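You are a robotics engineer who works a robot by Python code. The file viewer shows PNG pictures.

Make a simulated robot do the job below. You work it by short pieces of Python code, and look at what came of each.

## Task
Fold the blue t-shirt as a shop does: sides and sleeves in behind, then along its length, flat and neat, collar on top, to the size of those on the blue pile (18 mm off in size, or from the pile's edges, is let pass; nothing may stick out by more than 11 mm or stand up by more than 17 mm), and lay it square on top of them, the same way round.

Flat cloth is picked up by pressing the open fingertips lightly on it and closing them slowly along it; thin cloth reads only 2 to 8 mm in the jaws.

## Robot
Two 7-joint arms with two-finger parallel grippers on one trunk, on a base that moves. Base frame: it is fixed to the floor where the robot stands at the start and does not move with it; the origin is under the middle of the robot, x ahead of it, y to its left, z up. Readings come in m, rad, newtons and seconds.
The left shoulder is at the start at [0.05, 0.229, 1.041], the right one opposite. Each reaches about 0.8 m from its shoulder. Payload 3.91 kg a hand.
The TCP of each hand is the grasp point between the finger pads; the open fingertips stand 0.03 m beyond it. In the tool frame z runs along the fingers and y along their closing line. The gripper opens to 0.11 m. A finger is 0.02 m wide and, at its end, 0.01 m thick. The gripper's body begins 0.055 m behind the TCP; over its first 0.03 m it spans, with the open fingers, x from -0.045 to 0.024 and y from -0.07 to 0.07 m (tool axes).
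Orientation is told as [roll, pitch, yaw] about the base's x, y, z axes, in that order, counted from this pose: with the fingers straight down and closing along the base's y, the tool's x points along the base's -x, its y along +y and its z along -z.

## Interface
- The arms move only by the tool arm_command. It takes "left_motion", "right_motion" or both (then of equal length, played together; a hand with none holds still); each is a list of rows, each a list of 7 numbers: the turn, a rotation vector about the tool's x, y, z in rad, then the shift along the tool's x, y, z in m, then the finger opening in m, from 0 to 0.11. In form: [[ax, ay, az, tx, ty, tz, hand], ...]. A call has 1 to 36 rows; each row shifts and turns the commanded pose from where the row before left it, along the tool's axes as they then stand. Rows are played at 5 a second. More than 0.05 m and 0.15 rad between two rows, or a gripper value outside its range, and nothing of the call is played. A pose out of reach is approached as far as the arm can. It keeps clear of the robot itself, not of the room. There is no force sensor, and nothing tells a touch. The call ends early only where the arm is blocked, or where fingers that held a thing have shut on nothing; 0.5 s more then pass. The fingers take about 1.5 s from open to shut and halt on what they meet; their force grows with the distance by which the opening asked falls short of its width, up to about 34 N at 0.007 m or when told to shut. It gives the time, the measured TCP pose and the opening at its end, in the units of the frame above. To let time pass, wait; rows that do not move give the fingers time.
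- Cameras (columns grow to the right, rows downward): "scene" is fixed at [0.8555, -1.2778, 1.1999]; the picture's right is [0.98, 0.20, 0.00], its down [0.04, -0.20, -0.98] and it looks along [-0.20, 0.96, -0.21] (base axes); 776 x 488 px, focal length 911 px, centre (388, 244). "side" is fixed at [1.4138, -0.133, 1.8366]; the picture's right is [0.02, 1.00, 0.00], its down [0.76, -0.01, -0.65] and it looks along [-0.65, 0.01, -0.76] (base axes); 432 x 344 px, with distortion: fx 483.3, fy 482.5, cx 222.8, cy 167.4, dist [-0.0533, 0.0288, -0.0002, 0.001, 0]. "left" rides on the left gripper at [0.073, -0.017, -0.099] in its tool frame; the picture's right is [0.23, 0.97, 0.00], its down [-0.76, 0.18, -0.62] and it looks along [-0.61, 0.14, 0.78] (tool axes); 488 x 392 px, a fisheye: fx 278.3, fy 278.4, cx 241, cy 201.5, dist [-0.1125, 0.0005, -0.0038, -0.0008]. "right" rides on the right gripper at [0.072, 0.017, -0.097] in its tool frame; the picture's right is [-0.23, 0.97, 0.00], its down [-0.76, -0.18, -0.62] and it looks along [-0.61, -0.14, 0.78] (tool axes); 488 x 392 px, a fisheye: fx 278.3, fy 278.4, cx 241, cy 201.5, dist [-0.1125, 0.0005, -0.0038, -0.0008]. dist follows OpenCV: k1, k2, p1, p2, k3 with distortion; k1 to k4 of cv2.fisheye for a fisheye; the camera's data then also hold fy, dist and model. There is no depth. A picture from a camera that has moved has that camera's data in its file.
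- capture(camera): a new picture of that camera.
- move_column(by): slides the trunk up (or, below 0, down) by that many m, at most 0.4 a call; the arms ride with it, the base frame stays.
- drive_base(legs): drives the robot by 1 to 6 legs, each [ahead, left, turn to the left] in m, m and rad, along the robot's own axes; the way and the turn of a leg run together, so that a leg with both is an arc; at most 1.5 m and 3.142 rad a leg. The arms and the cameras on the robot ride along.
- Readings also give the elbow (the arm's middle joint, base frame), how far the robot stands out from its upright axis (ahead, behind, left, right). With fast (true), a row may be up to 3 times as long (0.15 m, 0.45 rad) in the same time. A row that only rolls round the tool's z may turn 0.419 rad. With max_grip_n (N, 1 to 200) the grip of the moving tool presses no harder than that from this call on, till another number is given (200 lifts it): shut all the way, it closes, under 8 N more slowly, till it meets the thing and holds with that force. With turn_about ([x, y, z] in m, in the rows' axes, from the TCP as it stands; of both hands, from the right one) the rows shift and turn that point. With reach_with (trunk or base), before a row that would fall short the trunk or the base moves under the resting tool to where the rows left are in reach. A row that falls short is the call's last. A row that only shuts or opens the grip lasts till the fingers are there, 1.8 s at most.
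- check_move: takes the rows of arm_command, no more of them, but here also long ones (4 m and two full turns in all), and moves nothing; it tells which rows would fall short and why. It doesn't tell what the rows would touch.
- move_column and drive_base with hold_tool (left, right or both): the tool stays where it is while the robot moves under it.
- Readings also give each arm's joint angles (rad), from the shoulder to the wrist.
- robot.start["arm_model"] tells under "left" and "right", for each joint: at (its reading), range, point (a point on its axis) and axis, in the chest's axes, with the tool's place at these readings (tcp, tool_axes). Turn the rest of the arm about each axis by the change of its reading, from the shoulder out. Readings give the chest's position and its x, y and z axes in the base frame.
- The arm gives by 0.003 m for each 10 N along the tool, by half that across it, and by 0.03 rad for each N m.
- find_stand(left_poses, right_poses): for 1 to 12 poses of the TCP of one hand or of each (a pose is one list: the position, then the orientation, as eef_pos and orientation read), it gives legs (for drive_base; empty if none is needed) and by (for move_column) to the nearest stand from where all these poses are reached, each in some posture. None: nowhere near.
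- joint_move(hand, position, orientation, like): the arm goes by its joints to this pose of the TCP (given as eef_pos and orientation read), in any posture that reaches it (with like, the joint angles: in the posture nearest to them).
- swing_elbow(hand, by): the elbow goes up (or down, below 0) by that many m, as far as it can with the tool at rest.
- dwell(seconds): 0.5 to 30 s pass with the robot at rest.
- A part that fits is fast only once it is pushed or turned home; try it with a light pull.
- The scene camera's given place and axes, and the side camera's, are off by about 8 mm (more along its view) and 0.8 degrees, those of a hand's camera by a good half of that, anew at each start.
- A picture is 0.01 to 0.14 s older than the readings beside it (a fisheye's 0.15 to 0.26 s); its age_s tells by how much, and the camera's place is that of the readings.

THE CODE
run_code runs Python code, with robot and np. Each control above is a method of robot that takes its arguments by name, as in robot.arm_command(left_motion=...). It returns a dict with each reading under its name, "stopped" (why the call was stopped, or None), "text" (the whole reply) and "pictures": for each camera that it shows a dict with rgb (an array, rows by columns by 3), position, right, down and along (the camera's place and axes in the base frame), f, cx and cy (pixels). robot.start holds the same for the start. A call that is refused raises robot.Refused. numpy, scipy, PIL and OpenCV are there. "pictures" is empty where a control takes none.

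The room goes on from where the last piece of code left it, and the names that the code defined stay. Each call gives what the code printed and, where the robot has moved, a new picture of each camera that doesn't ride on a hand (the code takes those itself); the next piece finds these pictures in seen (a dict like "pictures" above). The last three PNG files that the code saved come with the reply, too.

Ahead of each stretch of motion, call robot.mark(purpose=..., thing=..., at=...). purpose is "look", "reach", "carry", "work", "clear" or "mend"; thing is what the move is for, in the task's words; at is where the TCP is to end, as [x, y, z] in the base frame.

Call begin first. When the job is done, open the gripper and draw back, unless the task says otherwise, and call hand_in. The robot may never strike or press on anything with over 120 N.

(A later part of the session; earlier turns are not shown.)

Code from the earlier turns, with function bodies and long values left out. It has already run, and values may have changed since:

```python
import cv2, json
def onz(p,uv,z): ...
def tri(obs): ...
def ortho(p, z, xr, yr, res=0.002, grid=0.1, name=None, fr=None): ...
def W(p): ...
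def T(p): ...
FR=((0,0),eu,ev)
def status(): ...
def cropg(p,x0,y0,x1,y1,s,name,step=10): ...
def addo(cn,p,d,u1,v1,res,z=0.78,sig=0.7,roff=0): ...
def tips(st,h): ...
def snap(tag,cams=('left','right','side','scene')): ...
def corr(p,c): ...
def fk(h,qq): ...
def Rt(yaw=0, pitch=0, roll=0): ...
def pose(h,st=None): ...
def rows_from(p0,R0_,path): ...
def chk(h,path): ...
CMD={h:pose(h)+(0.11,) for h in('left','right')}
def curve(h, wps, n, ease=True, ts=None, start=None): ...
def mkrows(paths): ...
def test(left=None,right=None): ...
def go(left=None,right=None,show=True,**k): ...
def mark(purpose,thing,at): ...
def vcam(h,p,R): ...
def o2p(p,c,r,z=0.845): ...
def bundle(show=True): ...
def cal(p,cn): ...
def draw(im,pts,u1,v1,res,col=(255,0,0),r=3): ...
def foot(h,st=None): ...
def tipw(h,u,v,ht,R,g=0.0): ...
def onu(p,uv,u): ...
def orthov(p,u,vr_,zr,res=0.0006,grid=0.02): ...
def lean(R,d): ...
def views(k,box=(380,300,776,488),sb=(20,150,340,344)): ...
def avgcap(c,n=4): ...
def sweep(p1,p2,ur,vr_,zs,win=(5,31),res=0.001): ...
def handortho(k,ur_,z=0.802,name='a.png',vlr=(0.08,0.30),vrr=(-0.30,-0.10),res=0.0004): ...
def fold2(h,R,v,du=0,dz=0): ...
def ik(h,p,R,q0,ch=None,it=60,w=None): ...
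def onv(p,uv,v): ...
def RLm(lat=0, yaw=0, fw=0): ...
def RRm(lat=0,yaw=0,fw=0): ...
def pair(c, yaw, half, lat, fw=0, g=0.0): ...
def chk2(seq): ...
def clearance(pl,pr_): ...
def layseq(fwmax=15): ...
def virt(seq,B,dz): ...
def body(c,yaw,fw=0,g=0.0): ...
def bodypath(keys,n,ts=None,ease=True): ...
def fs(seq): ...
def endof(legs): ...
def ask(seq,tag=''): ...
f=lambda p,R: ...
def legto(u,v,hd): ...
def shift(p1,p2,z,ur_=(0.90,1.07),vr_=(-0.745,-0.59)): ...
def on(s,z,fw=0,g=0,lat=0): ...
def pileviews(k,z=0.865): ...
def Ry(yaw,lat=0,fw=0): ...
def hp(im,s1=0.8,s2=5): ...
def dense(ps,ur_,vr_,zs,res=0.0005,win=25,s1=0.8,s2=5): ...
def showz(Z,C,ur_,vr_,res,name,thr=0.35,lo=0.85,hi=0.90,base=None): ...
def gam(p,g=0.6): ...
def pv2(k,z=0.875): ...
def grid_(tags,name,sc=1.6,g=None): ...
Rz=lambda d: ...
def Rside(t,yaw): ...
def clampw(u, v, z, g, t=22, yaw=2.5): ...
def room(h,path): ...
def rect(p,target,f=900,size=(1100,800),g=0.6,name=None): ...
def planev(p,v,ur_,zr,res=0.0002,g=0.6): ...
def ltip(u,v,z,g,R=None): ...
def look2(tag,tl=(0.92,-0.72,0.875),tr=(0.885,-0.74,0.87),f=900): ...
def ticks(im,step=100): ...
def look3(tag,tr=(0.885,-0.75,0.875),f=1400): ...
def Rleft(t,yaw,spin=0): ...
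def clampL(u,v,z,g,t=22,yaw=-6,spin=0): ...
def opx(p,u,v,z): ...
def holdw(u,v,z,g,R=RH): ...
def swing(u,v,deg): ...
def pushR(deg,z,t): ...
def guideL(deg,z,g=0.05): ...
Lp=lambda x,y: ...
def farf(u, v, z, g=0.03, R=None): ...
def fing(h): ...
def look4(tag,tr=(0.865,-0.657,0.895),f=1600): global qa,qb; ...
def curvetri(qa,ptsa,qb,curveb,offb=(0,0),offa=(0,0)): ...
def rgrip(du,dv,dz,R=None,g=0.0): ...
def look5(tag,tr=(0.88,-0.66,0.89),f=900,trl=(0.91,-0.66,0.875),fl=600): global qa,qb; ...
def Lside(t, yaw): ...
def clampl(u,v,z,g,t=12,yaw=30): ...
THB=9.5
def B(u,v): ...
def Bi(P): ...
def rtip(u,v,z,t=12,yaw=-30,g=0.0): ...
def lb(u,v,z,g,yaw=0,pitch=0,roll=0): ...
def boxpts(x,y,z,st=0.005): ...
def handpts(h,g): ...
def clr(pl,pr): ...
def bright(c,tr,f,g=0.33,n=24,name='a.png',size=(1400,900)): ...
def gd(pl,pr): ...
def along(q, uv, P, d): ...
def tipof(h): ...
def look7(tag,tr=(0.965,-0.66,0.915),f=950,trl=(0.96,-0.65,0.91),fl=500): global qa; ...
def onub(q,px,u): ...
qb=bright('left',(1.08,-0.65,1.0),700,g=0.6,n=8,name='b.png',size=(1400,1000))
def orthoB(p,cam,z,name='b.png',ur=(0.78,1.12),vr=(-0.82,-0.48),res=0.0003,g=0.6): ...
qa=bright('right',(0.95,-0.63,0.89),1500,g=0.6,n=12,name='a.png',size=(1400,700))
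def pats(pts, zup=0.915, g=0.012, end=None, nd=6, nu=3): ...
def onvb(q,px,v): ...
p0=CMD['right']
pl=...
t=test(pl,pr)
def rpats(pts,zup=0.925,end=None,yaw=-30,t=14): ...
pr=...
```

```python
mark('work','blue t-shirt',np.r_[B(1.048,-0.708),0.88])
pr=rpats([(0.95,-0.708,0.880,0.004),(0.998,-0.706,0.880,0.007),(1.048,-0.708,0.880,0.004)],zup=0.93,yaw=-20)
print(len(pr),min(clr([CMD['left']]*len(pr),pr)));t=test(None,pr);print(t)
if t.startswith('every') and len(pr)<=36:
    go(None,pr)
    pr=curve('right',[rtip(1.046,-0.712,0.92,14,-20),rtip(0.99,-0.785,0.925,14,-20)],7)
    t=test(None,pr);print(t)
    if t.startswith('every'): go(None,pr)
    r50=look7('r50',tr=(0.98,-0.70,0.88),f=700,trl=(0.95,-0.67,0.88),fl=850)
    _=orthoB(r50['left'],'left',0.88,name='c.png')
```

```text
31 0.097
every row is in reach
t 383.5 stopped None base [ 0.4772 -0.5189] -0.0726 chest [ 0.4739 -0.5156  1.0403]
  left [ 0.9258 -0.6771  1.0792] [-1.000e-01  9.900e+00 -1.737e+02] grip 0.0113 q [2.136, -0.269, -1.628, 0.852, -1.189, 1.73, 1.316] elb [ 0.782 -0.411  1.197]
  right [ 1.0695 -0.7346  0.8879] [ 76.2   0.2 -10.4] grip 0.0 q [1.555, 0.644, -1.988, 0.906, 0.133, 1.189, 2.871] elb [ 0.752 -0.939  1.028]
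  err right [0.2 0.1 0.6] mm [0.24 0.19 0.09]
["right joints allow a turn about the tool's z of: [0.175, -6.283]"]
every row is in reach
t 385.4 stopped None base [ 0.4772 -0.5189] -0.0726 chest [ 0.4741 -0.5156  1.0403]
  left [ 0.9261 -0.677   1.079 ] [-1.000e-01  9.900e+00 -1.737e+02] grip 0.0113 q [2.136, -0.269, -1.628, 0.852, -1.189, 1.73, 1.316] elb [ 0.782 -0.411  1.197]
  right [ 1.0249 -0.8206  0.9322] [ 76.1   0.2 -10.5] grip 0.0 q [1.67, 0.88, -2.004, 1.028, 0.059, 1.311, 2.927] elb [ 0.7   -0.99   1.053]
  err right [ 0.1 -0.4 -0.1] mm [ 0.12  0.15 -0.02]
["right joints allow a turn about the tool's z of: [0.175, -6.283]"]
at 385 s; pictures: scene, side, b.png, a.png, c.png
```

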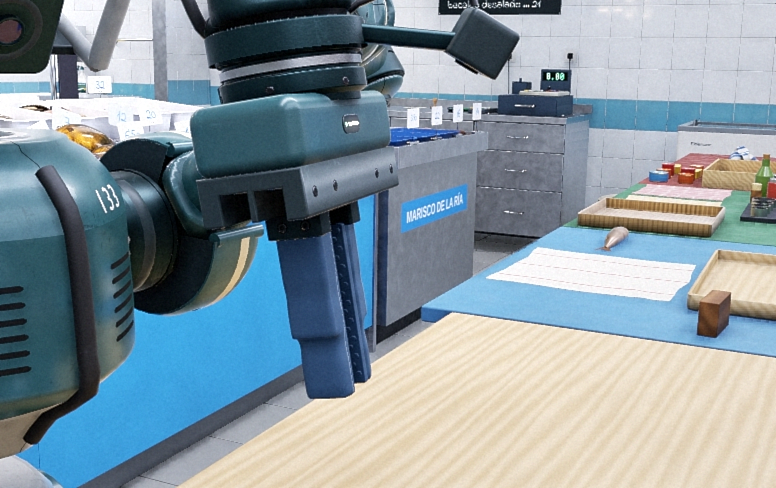

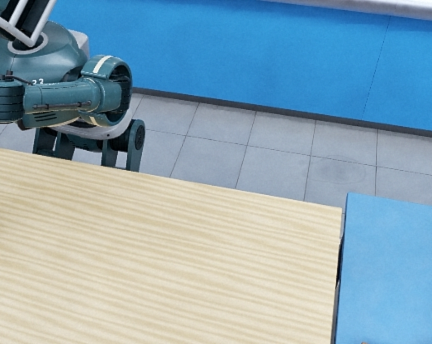

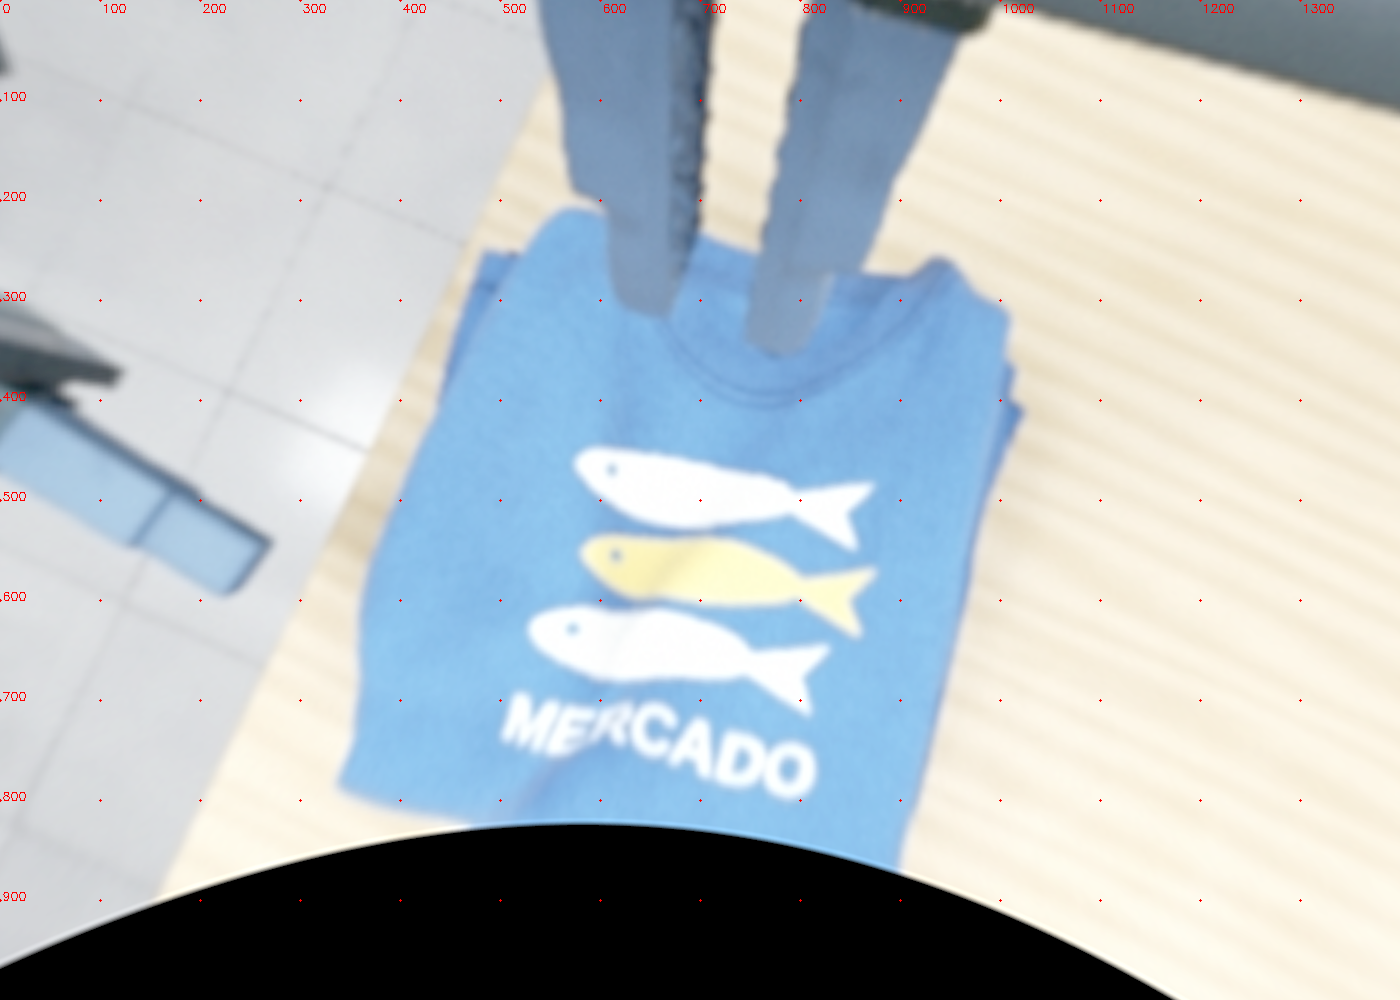

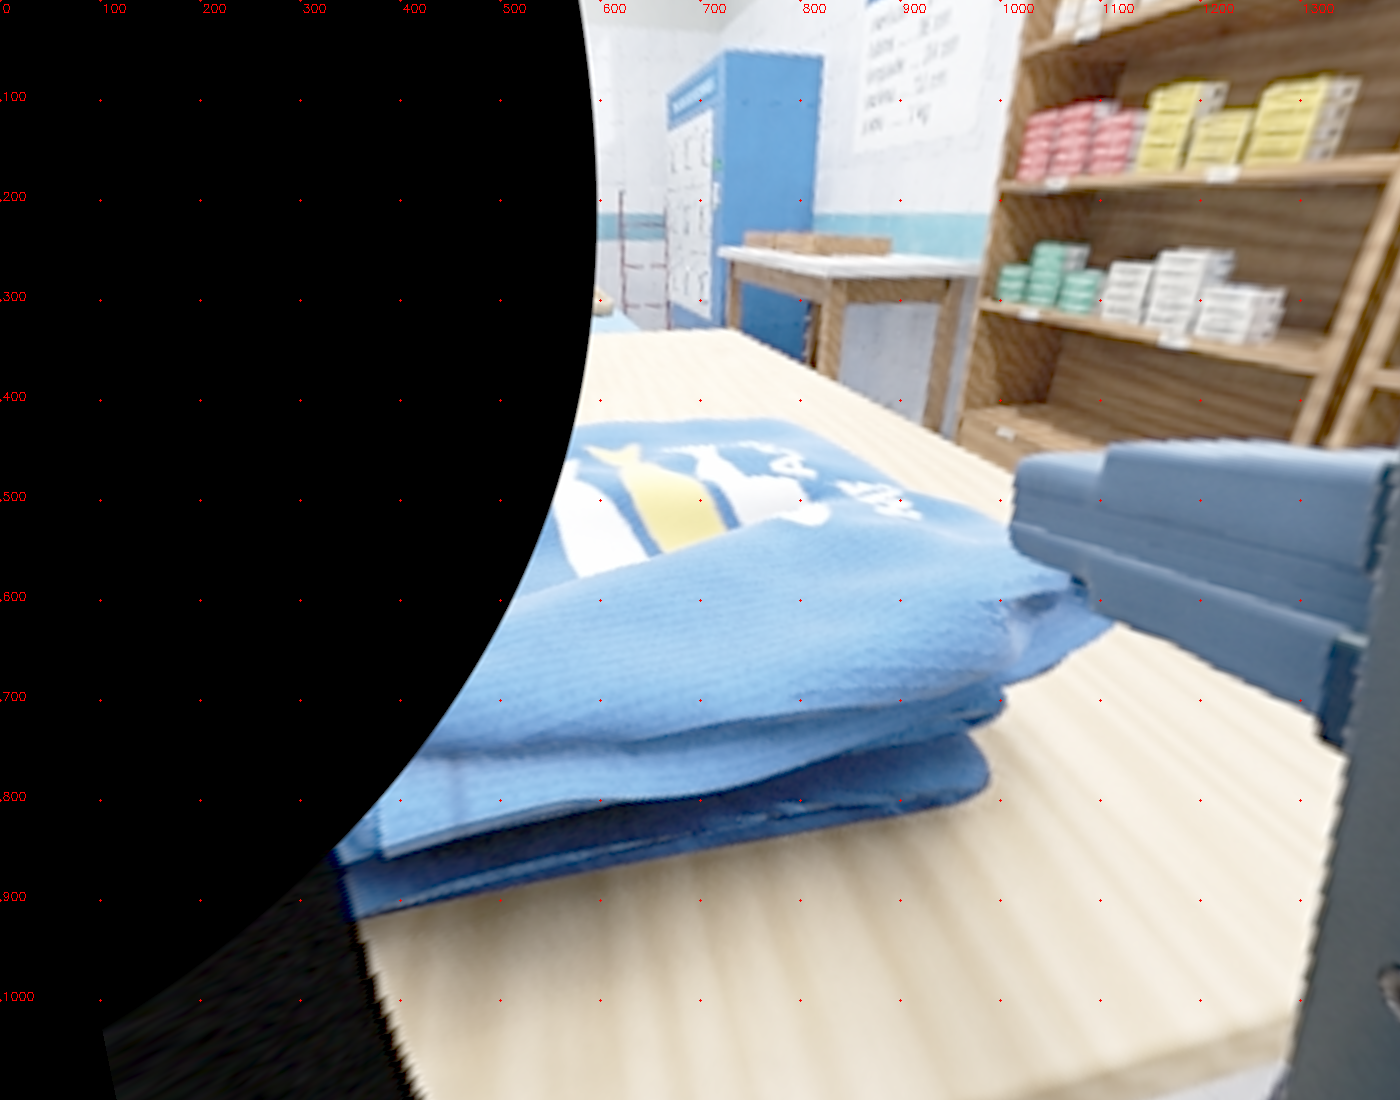

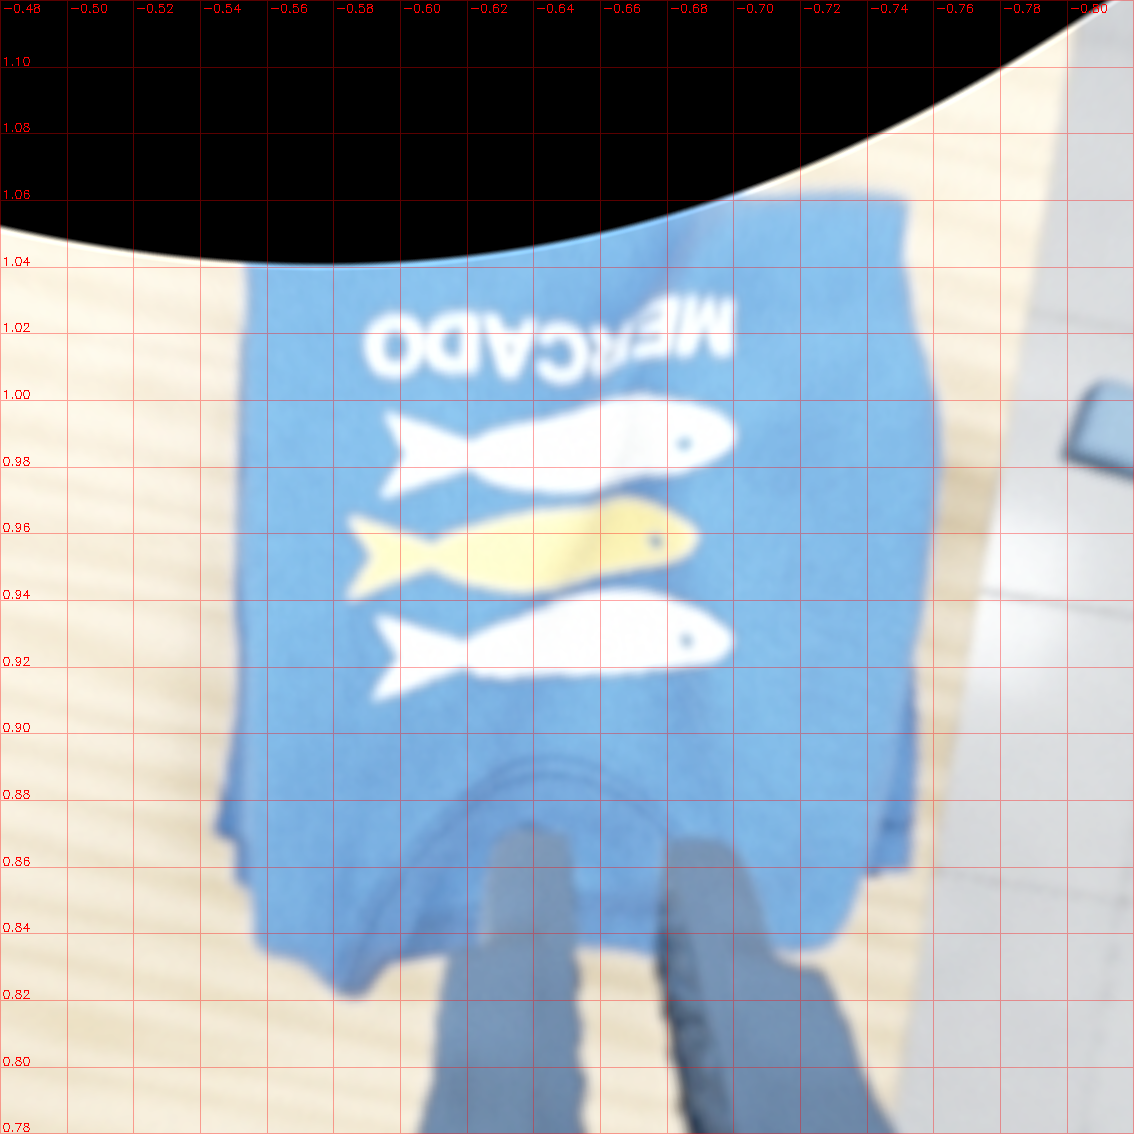

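```python
for px in ((515,598),(580,578),(665,553),(760,522),(850,505),(940,498),(1000,520)):
    print(px,onvb(qa,px,-0.70),onvb(qa,px,-0.715),onvb(qa,px,-0.73))
for px in ((590,422),(650,420),(720,418),(780,420)):
    print(px,onvb(qa,px,-0.57))
for nm,a,b in (('t2a',(587,447),(876,570)),('t2b',(638,445),(860,636)),('f3head',(830,513),(528,630))):
    X,e=tri([(qa,a),(qb,b)]);print(nm,Bi(T(X)),e)
qa=bright('right',(0.99,-0.70,0.88),1300,g=0.75,n=16,name='a.png',size=(1400,800))
```

```text
(515, 598) [ 0.8938 -0.7     0.8829] [ 0.8921 -0.715   0.8911] [ 0.8904 -0.73    0.8993]
(580, 578) [ 0.9125 -0.7     0.8853] [ 0.9092 -0.715   0.8933] [ 0.9059 -0.73    0.9012]
(665, 553) [ 0.9384 -0.7     0.8883] [ 0.9329 -0.715   0.896 ] [ 0.9274 -0.73    0.9037]
(760, 522) [ 0.97   -0.7     0.8928] [ 0.9618 -0.715   0.9001] [ 0.9536 -0.73    0.9075]
(850, 505) [ 1.0032 -0.7     0.8933] [ 0.9922 -0.715   0.9006] [ 0.9812 -0.73    0.9078]
(940, 498) [ 1.0409 -0.7     0.89  ] [ 1.0267 -0.715   0.8975] [ 1.0124 -0.73    0.9051]
(1000, 520) [ 1.0716 -0.7     0.8764] [ 1.0547 -0.715   0.8851] [ 1.0378 -0.73    0.8938]
(590, 422) [ 0.9517 -0.57    0.8943]
(650, 420) [ 0.9804 -0.57    0.892 ]
(720, 418) [ 1.0167 -0.57    0.8891]
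(780, 420) [ 1.0506 -0.57    0.8846]
t2a [ 0.9431 -0.5864  0.8883] [array([-5.1, -0.4]), array([-3.1,  5.4])]
t2b [ 0.9666 -0.5863  0.8862] [array([-4.4, -0.1]), array([-3. ,  4.8])]
f3head [ 0.9925 -0.6998  0.8918] [array([-8.8,  1. ]), array([-6. ,  5.9])]
at 385 s; pictures: a.png
```

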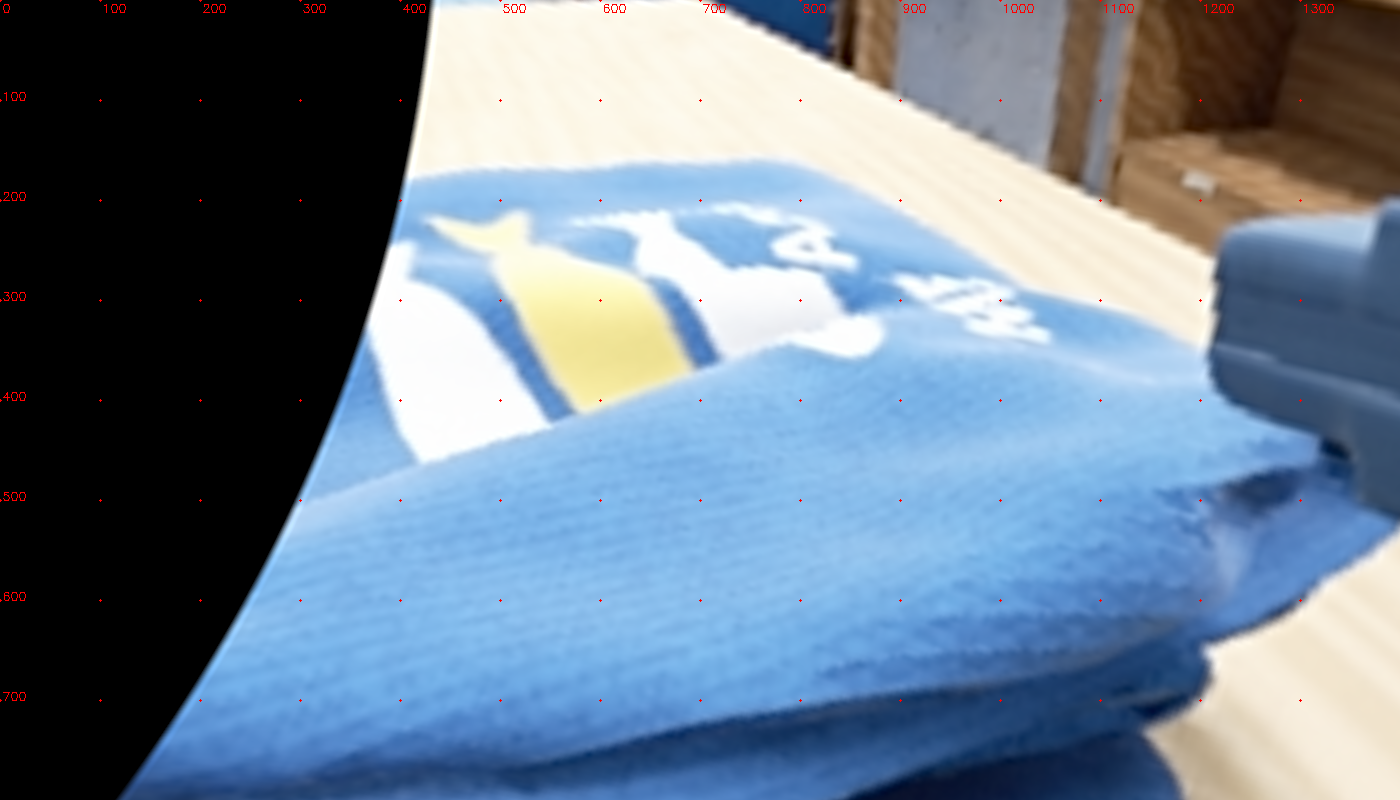

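```python
mark('work','blue t-shirt',np.r_[B(0.965,-0.69),0.877])
pr=rpats([(1.003,-0.687,0.877,0.0),(0.962,-0.692,0.877,0.0)],zup=0.918,yaw=-20,t=30)
print(len(pr),min(clr([CMD['left']]*len(pr),pr)));t=test(None,pr);print(t)
pe=curve('right',[rtip(0.96,-0.70,0.915,28,-21),rtip(0.90,-0.795,0.915,14,-28)],8,start=pr[-1])
print(test(None,pr+pe),min(clr([CMD['left']]*len(pe),pe)))
if t.startswith('every') and len(pr+pe)<=36 and test(None,pr+pe).startswith('every') and min(clr([CMD['left']]*len(pr),pr))>0.02:
    go(None,pr+pe)
    r51=look7('r51',tr=(0.96,-0.69,0.88),f=1100,trl=(0.95,-0.67,0.88),fl=850)
    _=orthoB(r51['left'],'left',0.88,name='c.png')
```

```text
19 0.056
every row is in reach
every row is in reach 0.066
t 391.2 stopped None base [ 0.4772 -0.5189] -0.0726 chest [ 0.474  -0.5156  1.0412]
  left [ 0.926  -0.6771  1.079 ] [-1.000e-01  9.900e+00 -1.737e+02] grip 0.0113 q [2.135, -0.267, -1.63, 0.857, -1.19, 1.728, 1.318] elb [ 0.782 -0.411  1.197]
  right [ 0.9334 -0.8442  0.9228] [ 75.9   0.1 -18.6] grip 0.0 q [1.946, 1.255, -2.285, 1.555, 0.042, 1.037, 2.878] elb [ 0.592 -1.045  1.07 ]
  err right [-0.4 -0.2  0.5] mm [-0.04  0.14 -0.1 ]
["right joints allow a turn about the tool's z of: [0.175, -6.109]"]
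at 391 s; pictures: scene, side, b.png, a.png, c.png
```

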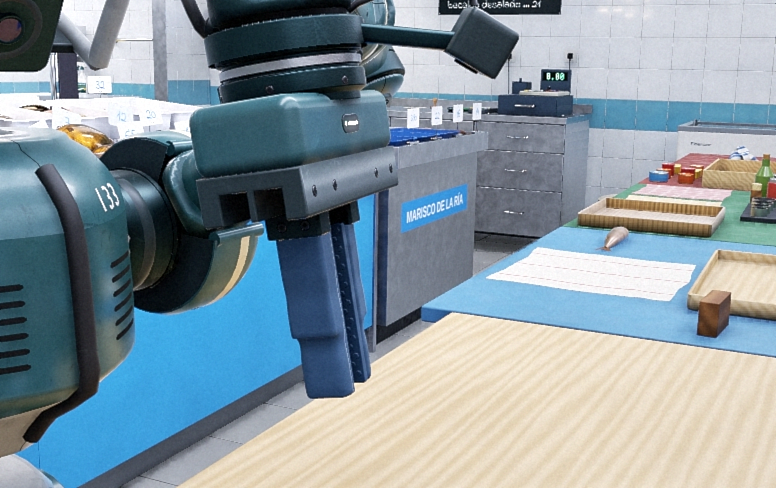

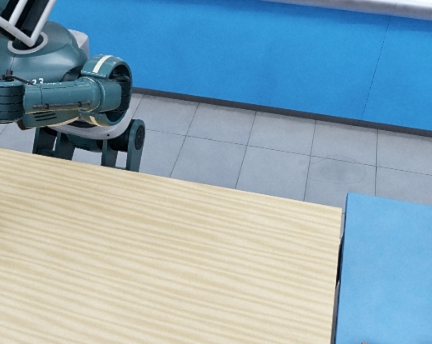

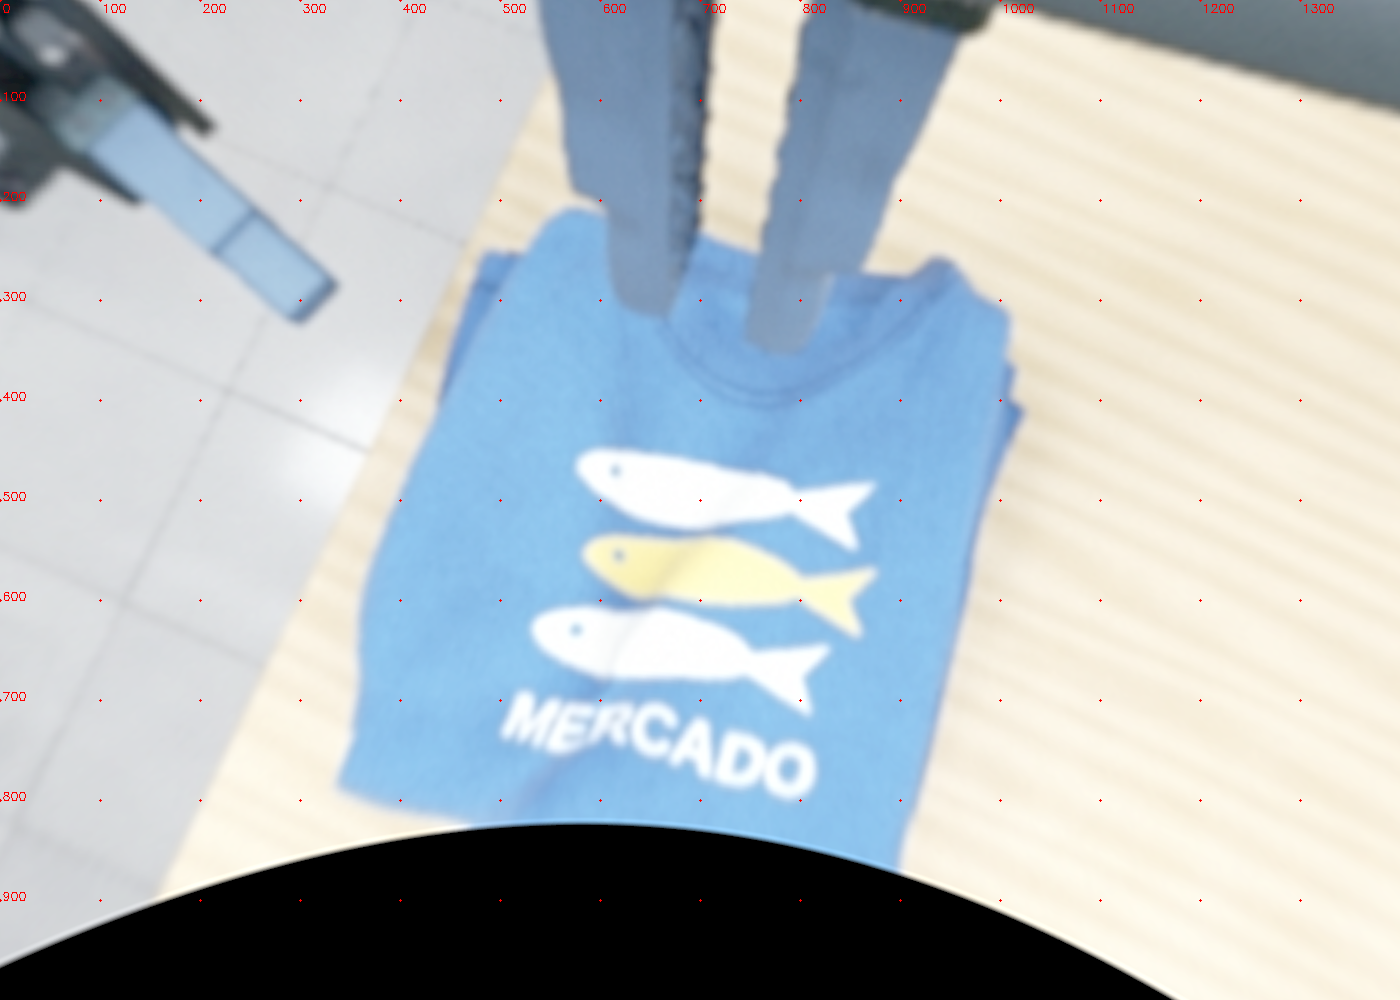

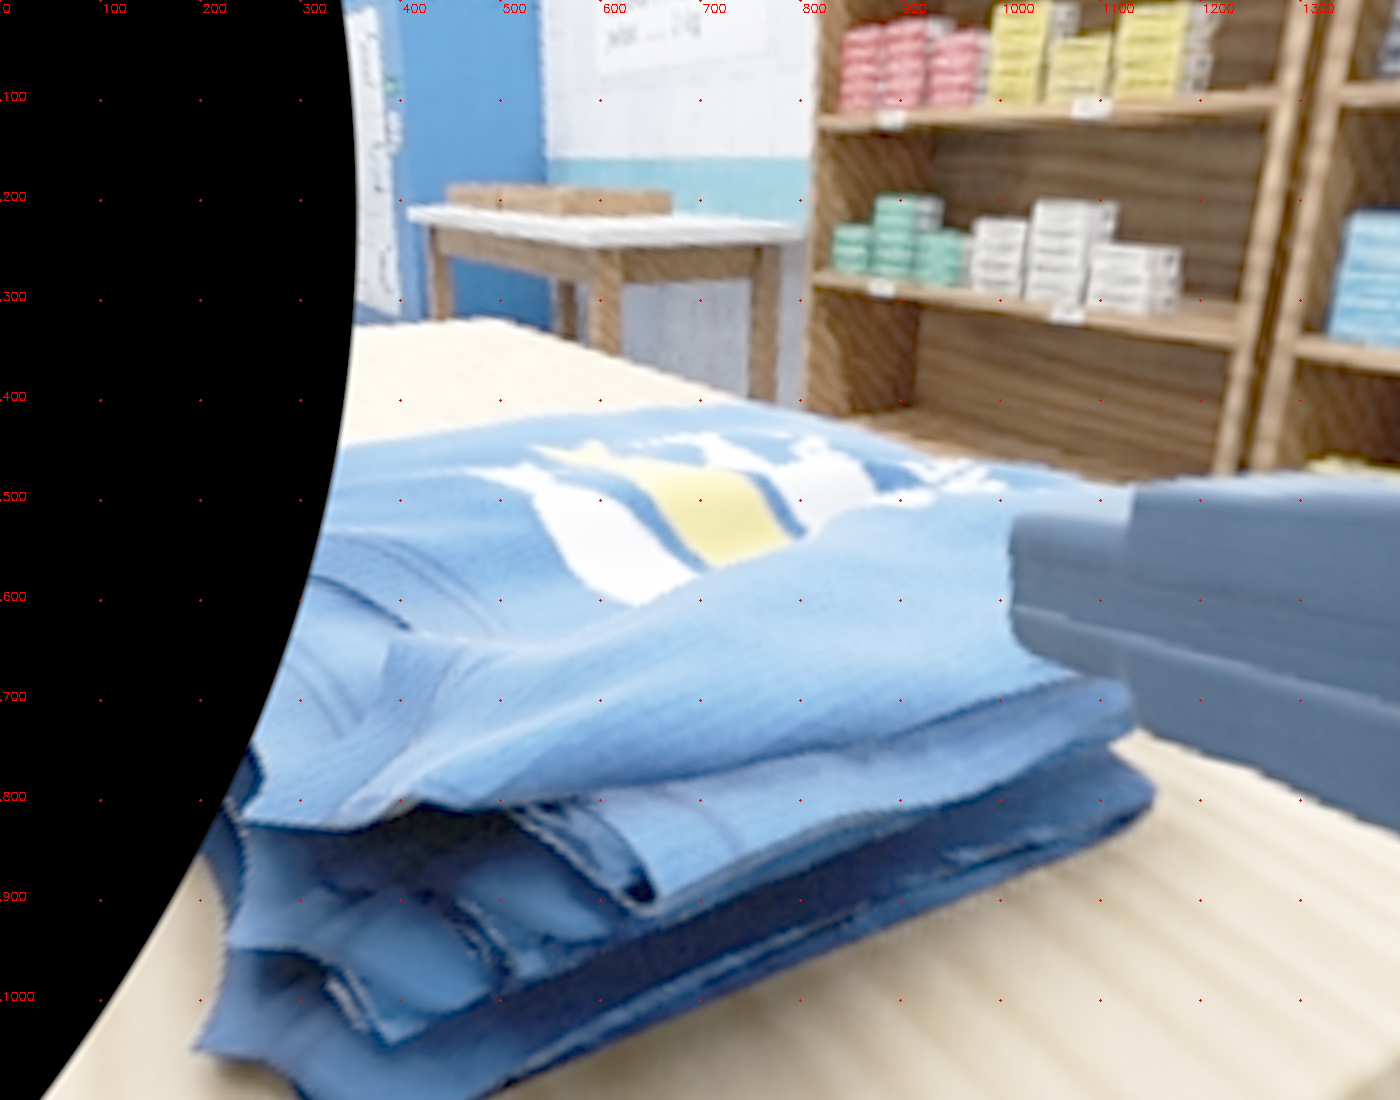

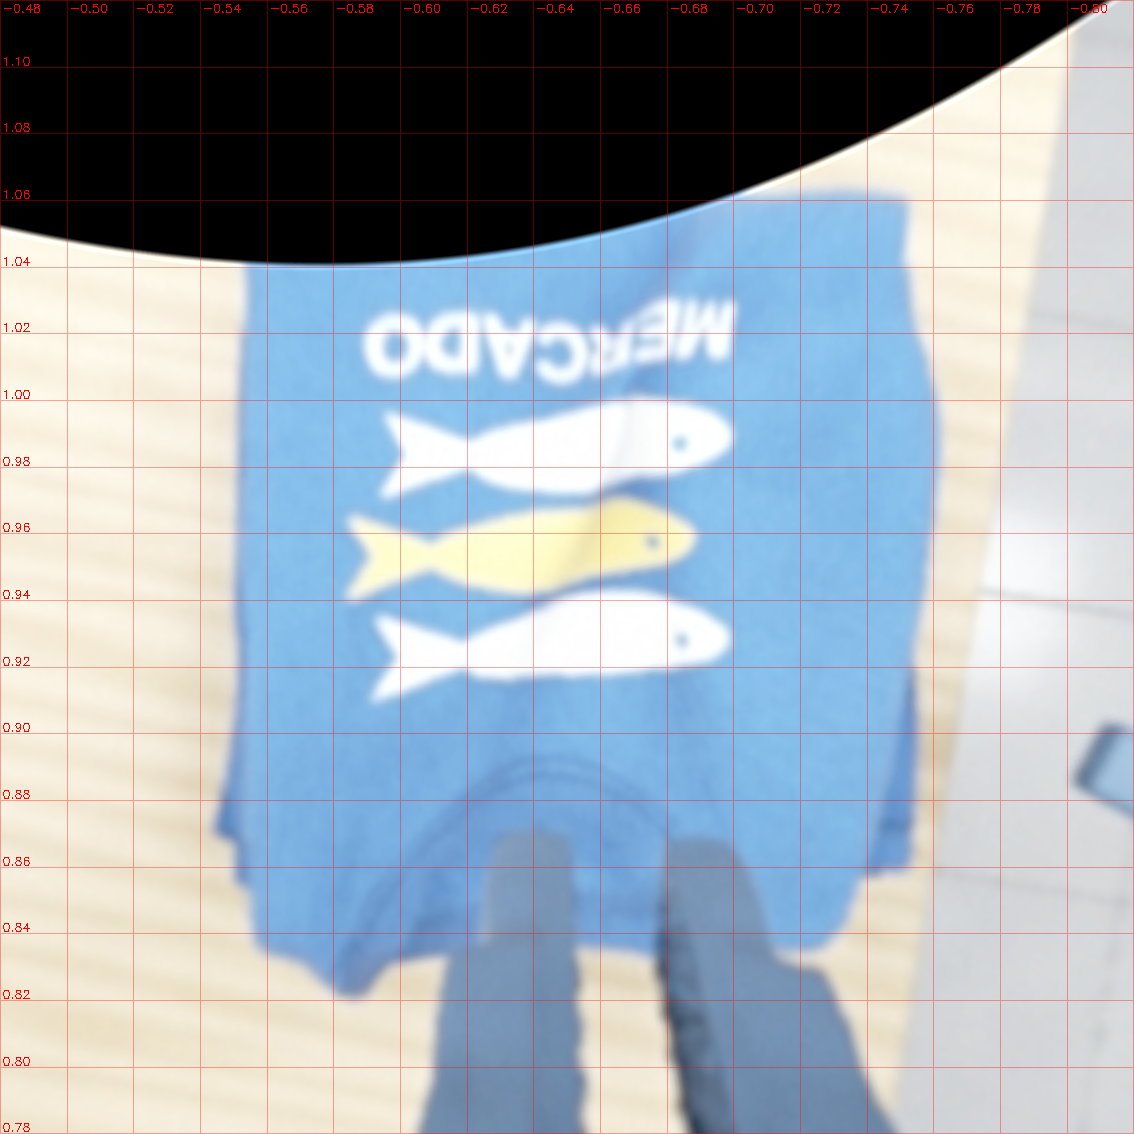

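```python
for px in ((560,632),(640,603),(720,567),(800,537),(870,508),(940,492),(1030,462)):
    print(px,onvb(qa,px,-0.70),onvb(qa,px,-0.715))
for px in ((400,436),(500,423),(600,411),(720,403)):
    print(px,onvb(qa,px,-0.57))
for nm,a,b in (('t2a',(528,448),(876,570)),('t2b',(598,441),(860,636)),('f3head',(935,498),(531,630))):
    X,e=tri([(qa,a),(qb,b)]);print(nm,Bi(T(X)),e)
qa=bright('right',(0.93,-0.74,0.84),1150,g=0.42,n=16,name='a.png',size=(1400,900))
print(T(qa['position']))
```

```text
(560, 632) [ 0.8789 -0.7     0.8835] [ 0.8694 -0.715   0.8911]
(640, 603) [ 0.8986 -0.7     0.8844] [ 0.8873 -0.715   0.892 ]
(720, 567) [ 0.9205 -0.7     0.8871] [ 0.9072 -0.715   0.8944]
(800, 537) [ 0.9452 -0.7     0.8886] [ 0.9297 -0.715   0.8958]
(870, 508) [ 0.9691 -0.7     0.8908] [ 0.9515 -0.715   0.8978]
(940, 492) [ 0.9962 -0.7     0.8897] [ 0.9762 -0.715   0.8969]
(1030, 462) [ 1.0364 -0.7     0.891 ] [ 1.0128 -0.715   0.898 ]
(400, 436) [ 0.9095 -0.57    0.8944]
(500, 423) [ 0.9432 -0.57    0.8934]
(600, 411) [ 0.9815 -0.57    0.892 ]
(720, 403) [ 1.0349 -0.57    0.8875]
t2a [ 0.9418 -0.5863  0.8888] [array([-3.1, -0.4]), array([-2. ,  1.8])]
t2b [ 0.9661 -0.5869  0.8873] [array([-5.7, -0.5]), array([-4. ,  3.3])]
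f3head [ 0.9916 -0.6995  0.8886] [array([-8.4,  1.2]), array([-5.7,  2.8])]
[ 0.82867398 -0.90986147  0.96945914]
at 391 s; pictures: a.png
```

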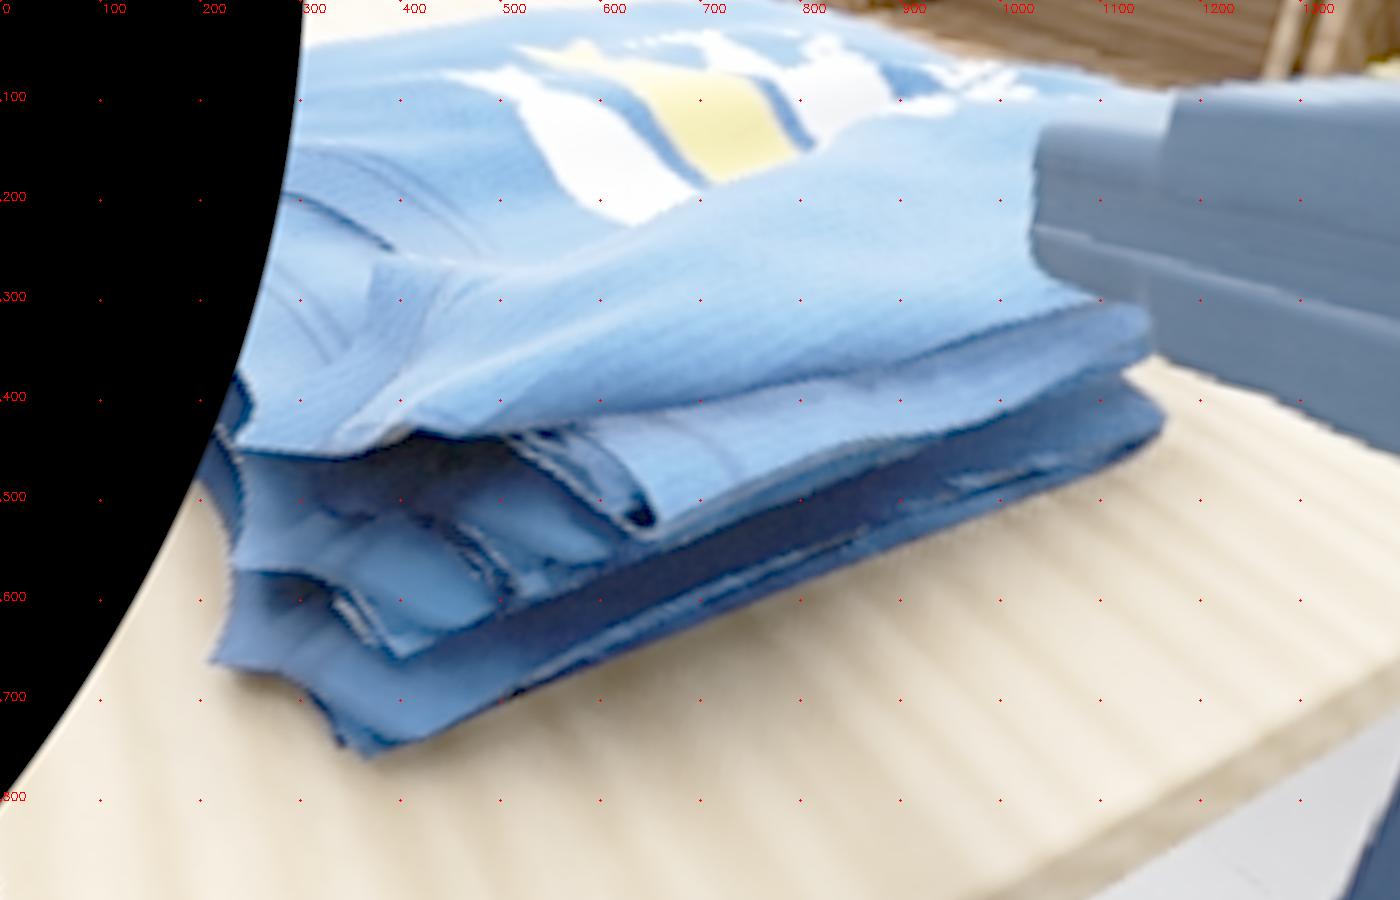

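```python
for nm,px,z in (('bot corner',(372,757),0.800),('bot e1',(500,700),0.799),('bot e2',(800,585),0.799),('bot e3',(1120,458),0.799),('bot far',(1165,420),0.808),('bot neck',(212,660),0.812),('mid corner',(398,657),0.826),('mid neck',(235,568),0.833),('top corner',(520,603),0.845),('top e',(700,535),0.843),('top e2',(850,465),0.843),('hem corner',(650,530),0.862),('hem e',(980,420),0.858)):
    print(nm,T(onz(qa,px,z)).round(4),Bi(T(onz(qa,px,z))))
def orthoT(p,cam,z,name=None,ur=(0.78,1.14),vr=(-0.84,-0.48),res=0.0004,g=0.6,grid=0.02):
    c=dict(cal(p,cam));c['rgb']=(255*(np.clip(c['rgb'].astype(np.float32),0,255)/255.)**g).astype(np.uint8)
    return ortho(c,z,ur,vr,res=res,grid=grid,name=name,fr=FR)
def printmask(p):
    im=orthoT(p,'left',0.882,grid=0).astype(np.float32)
    return im[...,0]
REF=printmask(r51['left'])
def px2uv(x,y): return np.array([1.14-y*0.0004,-0.48-x*0.0004])
def uv2px(u,v): return np.array([(-0.48-v)/0.0004,(1.14-u)/0.0004])
MASK=np.zeros(REF.shape,np.uint8)
cv2.fillPoly(MASK,[np.array([uv2px(*B(u,v)) for u,v in ((0.90,-0.572),(1.034,-0.572),(1.038,-0.72),(0.90,-0.72))]).astype(np.int32)],1)
def track(p,th0=0,piv=(1.03,-0.62)):
    cur=printmask(p);best=None
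    from scipy.optimize import minimize
    ys,xs=np.nonzero(MASK[::3,::3]);ys=ys*3;xs=xs*3;U=np.c_[1.14-ys*0.0004,-0.48-xs*0.0004];c0=np.array([0.965,-0.66])
    from scipy.ndimage import map_coordinates,gaussian_filter
    def tf(x,U):
        c,s=np.cos(np.radians(x[0])),np.sin(np.radians(x[0]));d=U-c0
        return c0+np.c_[c*d[:,0]-s*d[:,1],s*d[:,0]+c*d[:,1]]+x[1:]/1000
    starts=[np.array([a,b,c_]) for a in (0,-5,-10) for b in (0,-15) for c_ in (0,15)]
    for sg in (12,3):
        A=gaussian_filter(REF,sg)[ys,xs];A=(A-A.mean())/A.std();Cc=gaussian_filter(cur,sg)
        def f(x):
            V=tf(x,U);b=map_coordinates(Cc,[(1.14-V[:,0])/0.0004,(-0.48-V[:,1])/0.0004],order=1);return -np.mean(A*(b-b.mean())/(b.std()+1e-6))
        rs=[minimize(f,s,method='Powell',options=dict(xtol=1e-2,ftol=1e-5)) for s in starts];r=min(rs,key=lambda r:r.fun);starts=[r.x]
    x=r.x;print('corr',round(-r.fun,3),'turn',round(x[0],2),'-> remaining',round(THB+x[0],2))
    for nm,(u,v) in (('near-left',(0.83,-0.55)),('near-right',(0.83,-0.75)),('far-right',(1.06,-0.76)),('far-left',(1.07,-0.56)),('centre',(0.948,-0.655))):
        P=tf(x,B(u,v)[None])[0];print('  ',nm,'off original',((P-[u,v])*1000).round(1))
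    return x
_=track(r51['left'])
_=orthoT(r51['left'],'left',0.86,name='c.png')
```

```text
bot corner [[ 0.8526 -0.7474  0.8   ]] [ 0.8222 -0.7121  0.8   ]
bot e1 [[ 0.8797 -0.745   0.799 ]] [ 0.8493 -0.7142  0.799 ]
bot e2 [[ 0.9528 -0.7465  0.799 ]] [ 0.9212 -0.7278  0.799 ]
bot e3 [[ 1.0567 -0.7472  0.799 ]] [ 1.0236 -0.7455  0.799 ]
bot far [[ 1.0692 -0.7491  0.808 ]] [ 1.0356 -0.7495  0.808 ]
bot neck [[ 0.8316 -0.7188  0.812 ]] [ 0.8062 -0.6804  0.812 ]
mid corner [[ 0.86  -0.752  0.826]] [ 0.8288 -0.7178  0.826 ]
mid neck [[ 0.84   -0.7209  0.833 ]] [ 0.8142 -0.6838  0.833 ]
top corner [[ 0.8772 -0.7708  0.845 ]] [ 0.8426 -0.7392  0.845 ]
top e [[ 0.9133 -0.768   0.843 ]] [ 0.8787 -0.7424  0.843 ]
top e2 [[ 0.9503 -0.7637  0.843 ]] [ 0.9159 -0.7443  0.843 ]
hem corner [[ 0.8946 -0.7843  0.862 ]] [ 0.8576 -0.7554  0.862 ]
hem e [[ 0.9654 -0.7814  0.858 ]] [ 0.9279 -0.7642  0.858 ]
corr 1.0 turn -0.0 -> remaining 9.5
   near-left off original [  3.5 -36.3]
   near-right off original [ 36.5 -33.5]
   far-right off original [35.   4.6]
   far-left off original [1.9 3.5]
   centre off original [ 19.2 -15.4]
at 391 s; pictures: c.png
```

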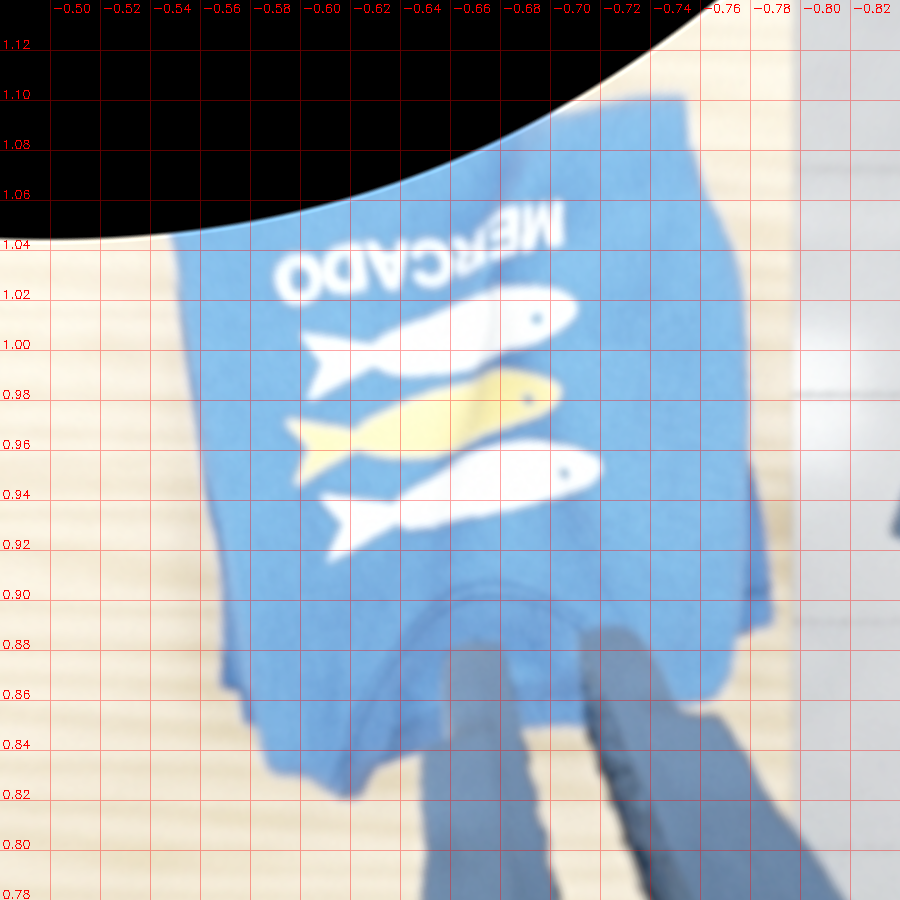

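```python
def rT(u,v,z,t=17,yaw=-15,g=0.0):
    R=Rside(t,yaw);return (np.array([u,v,z])-0.03*R[:,2],R,g)
def lowest(pa,h='right'):
    out=[]
    for a in pa:
        P=a[0]+handpts(h,a[2])@a[1].T;m=(P[:,1]>-0.835)
        out.append(round(float(P[m,2].min()),3) if m.any() else None)
    return out
mark('mend','blue pile',(0.912,-0.797,0.833))
pr=curve('right',[rT(0.917,-0.82,0.87,16,-17),rT(0.912,-0.797,0.833)],8)
print(lowest(pr));t=test(None,pr);print(t)
if t.startswith('every'):
    go(None,pr);k=snap('p0',());k['left']=avgcap('left');p0k=k
    qa=bright('right',(0.93,-0.76,0.84),1100,g=0.42,n=16,name='a.png',size=(1400,900));p0k['qa']=qa
```

```text
[0.9, 0.888, 0.876, 0.864, 0.852, 0.837, 0.826, 0.82]
every row is in reach
t 393.2 stopped None base [ 0.4772 -0.5189] -0.0726 chest [ 0.4741 -0.5153  1.0418]
  left [ 0.9261 -0.6771  1.079 ] [-1.000e-01  9.900e+00 -1.737e+02] grip 0.0113 q [2.135, -0.267, -1.63, 0.859, -1.19, 1.726, 1.319] elb [ 0.781 -0.411  1.198]
  right [ 0.9049 -0.8247  0.8422] [ 72.9   0.1 -14.9] grip 0.0 q [1.719, 1.241, -2.232, 1.588, 0.016, 0.993, 2.709] elb [ 0.601 -1.044  1.047]
  err right [ 0.3 -0.   0.4] mm [-0.09  0.14  0.12]
["right joints allow a turn about the tool's z of: [0.349, -5.934]"]
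at 393 s; pictures: scene, side, a.png
```

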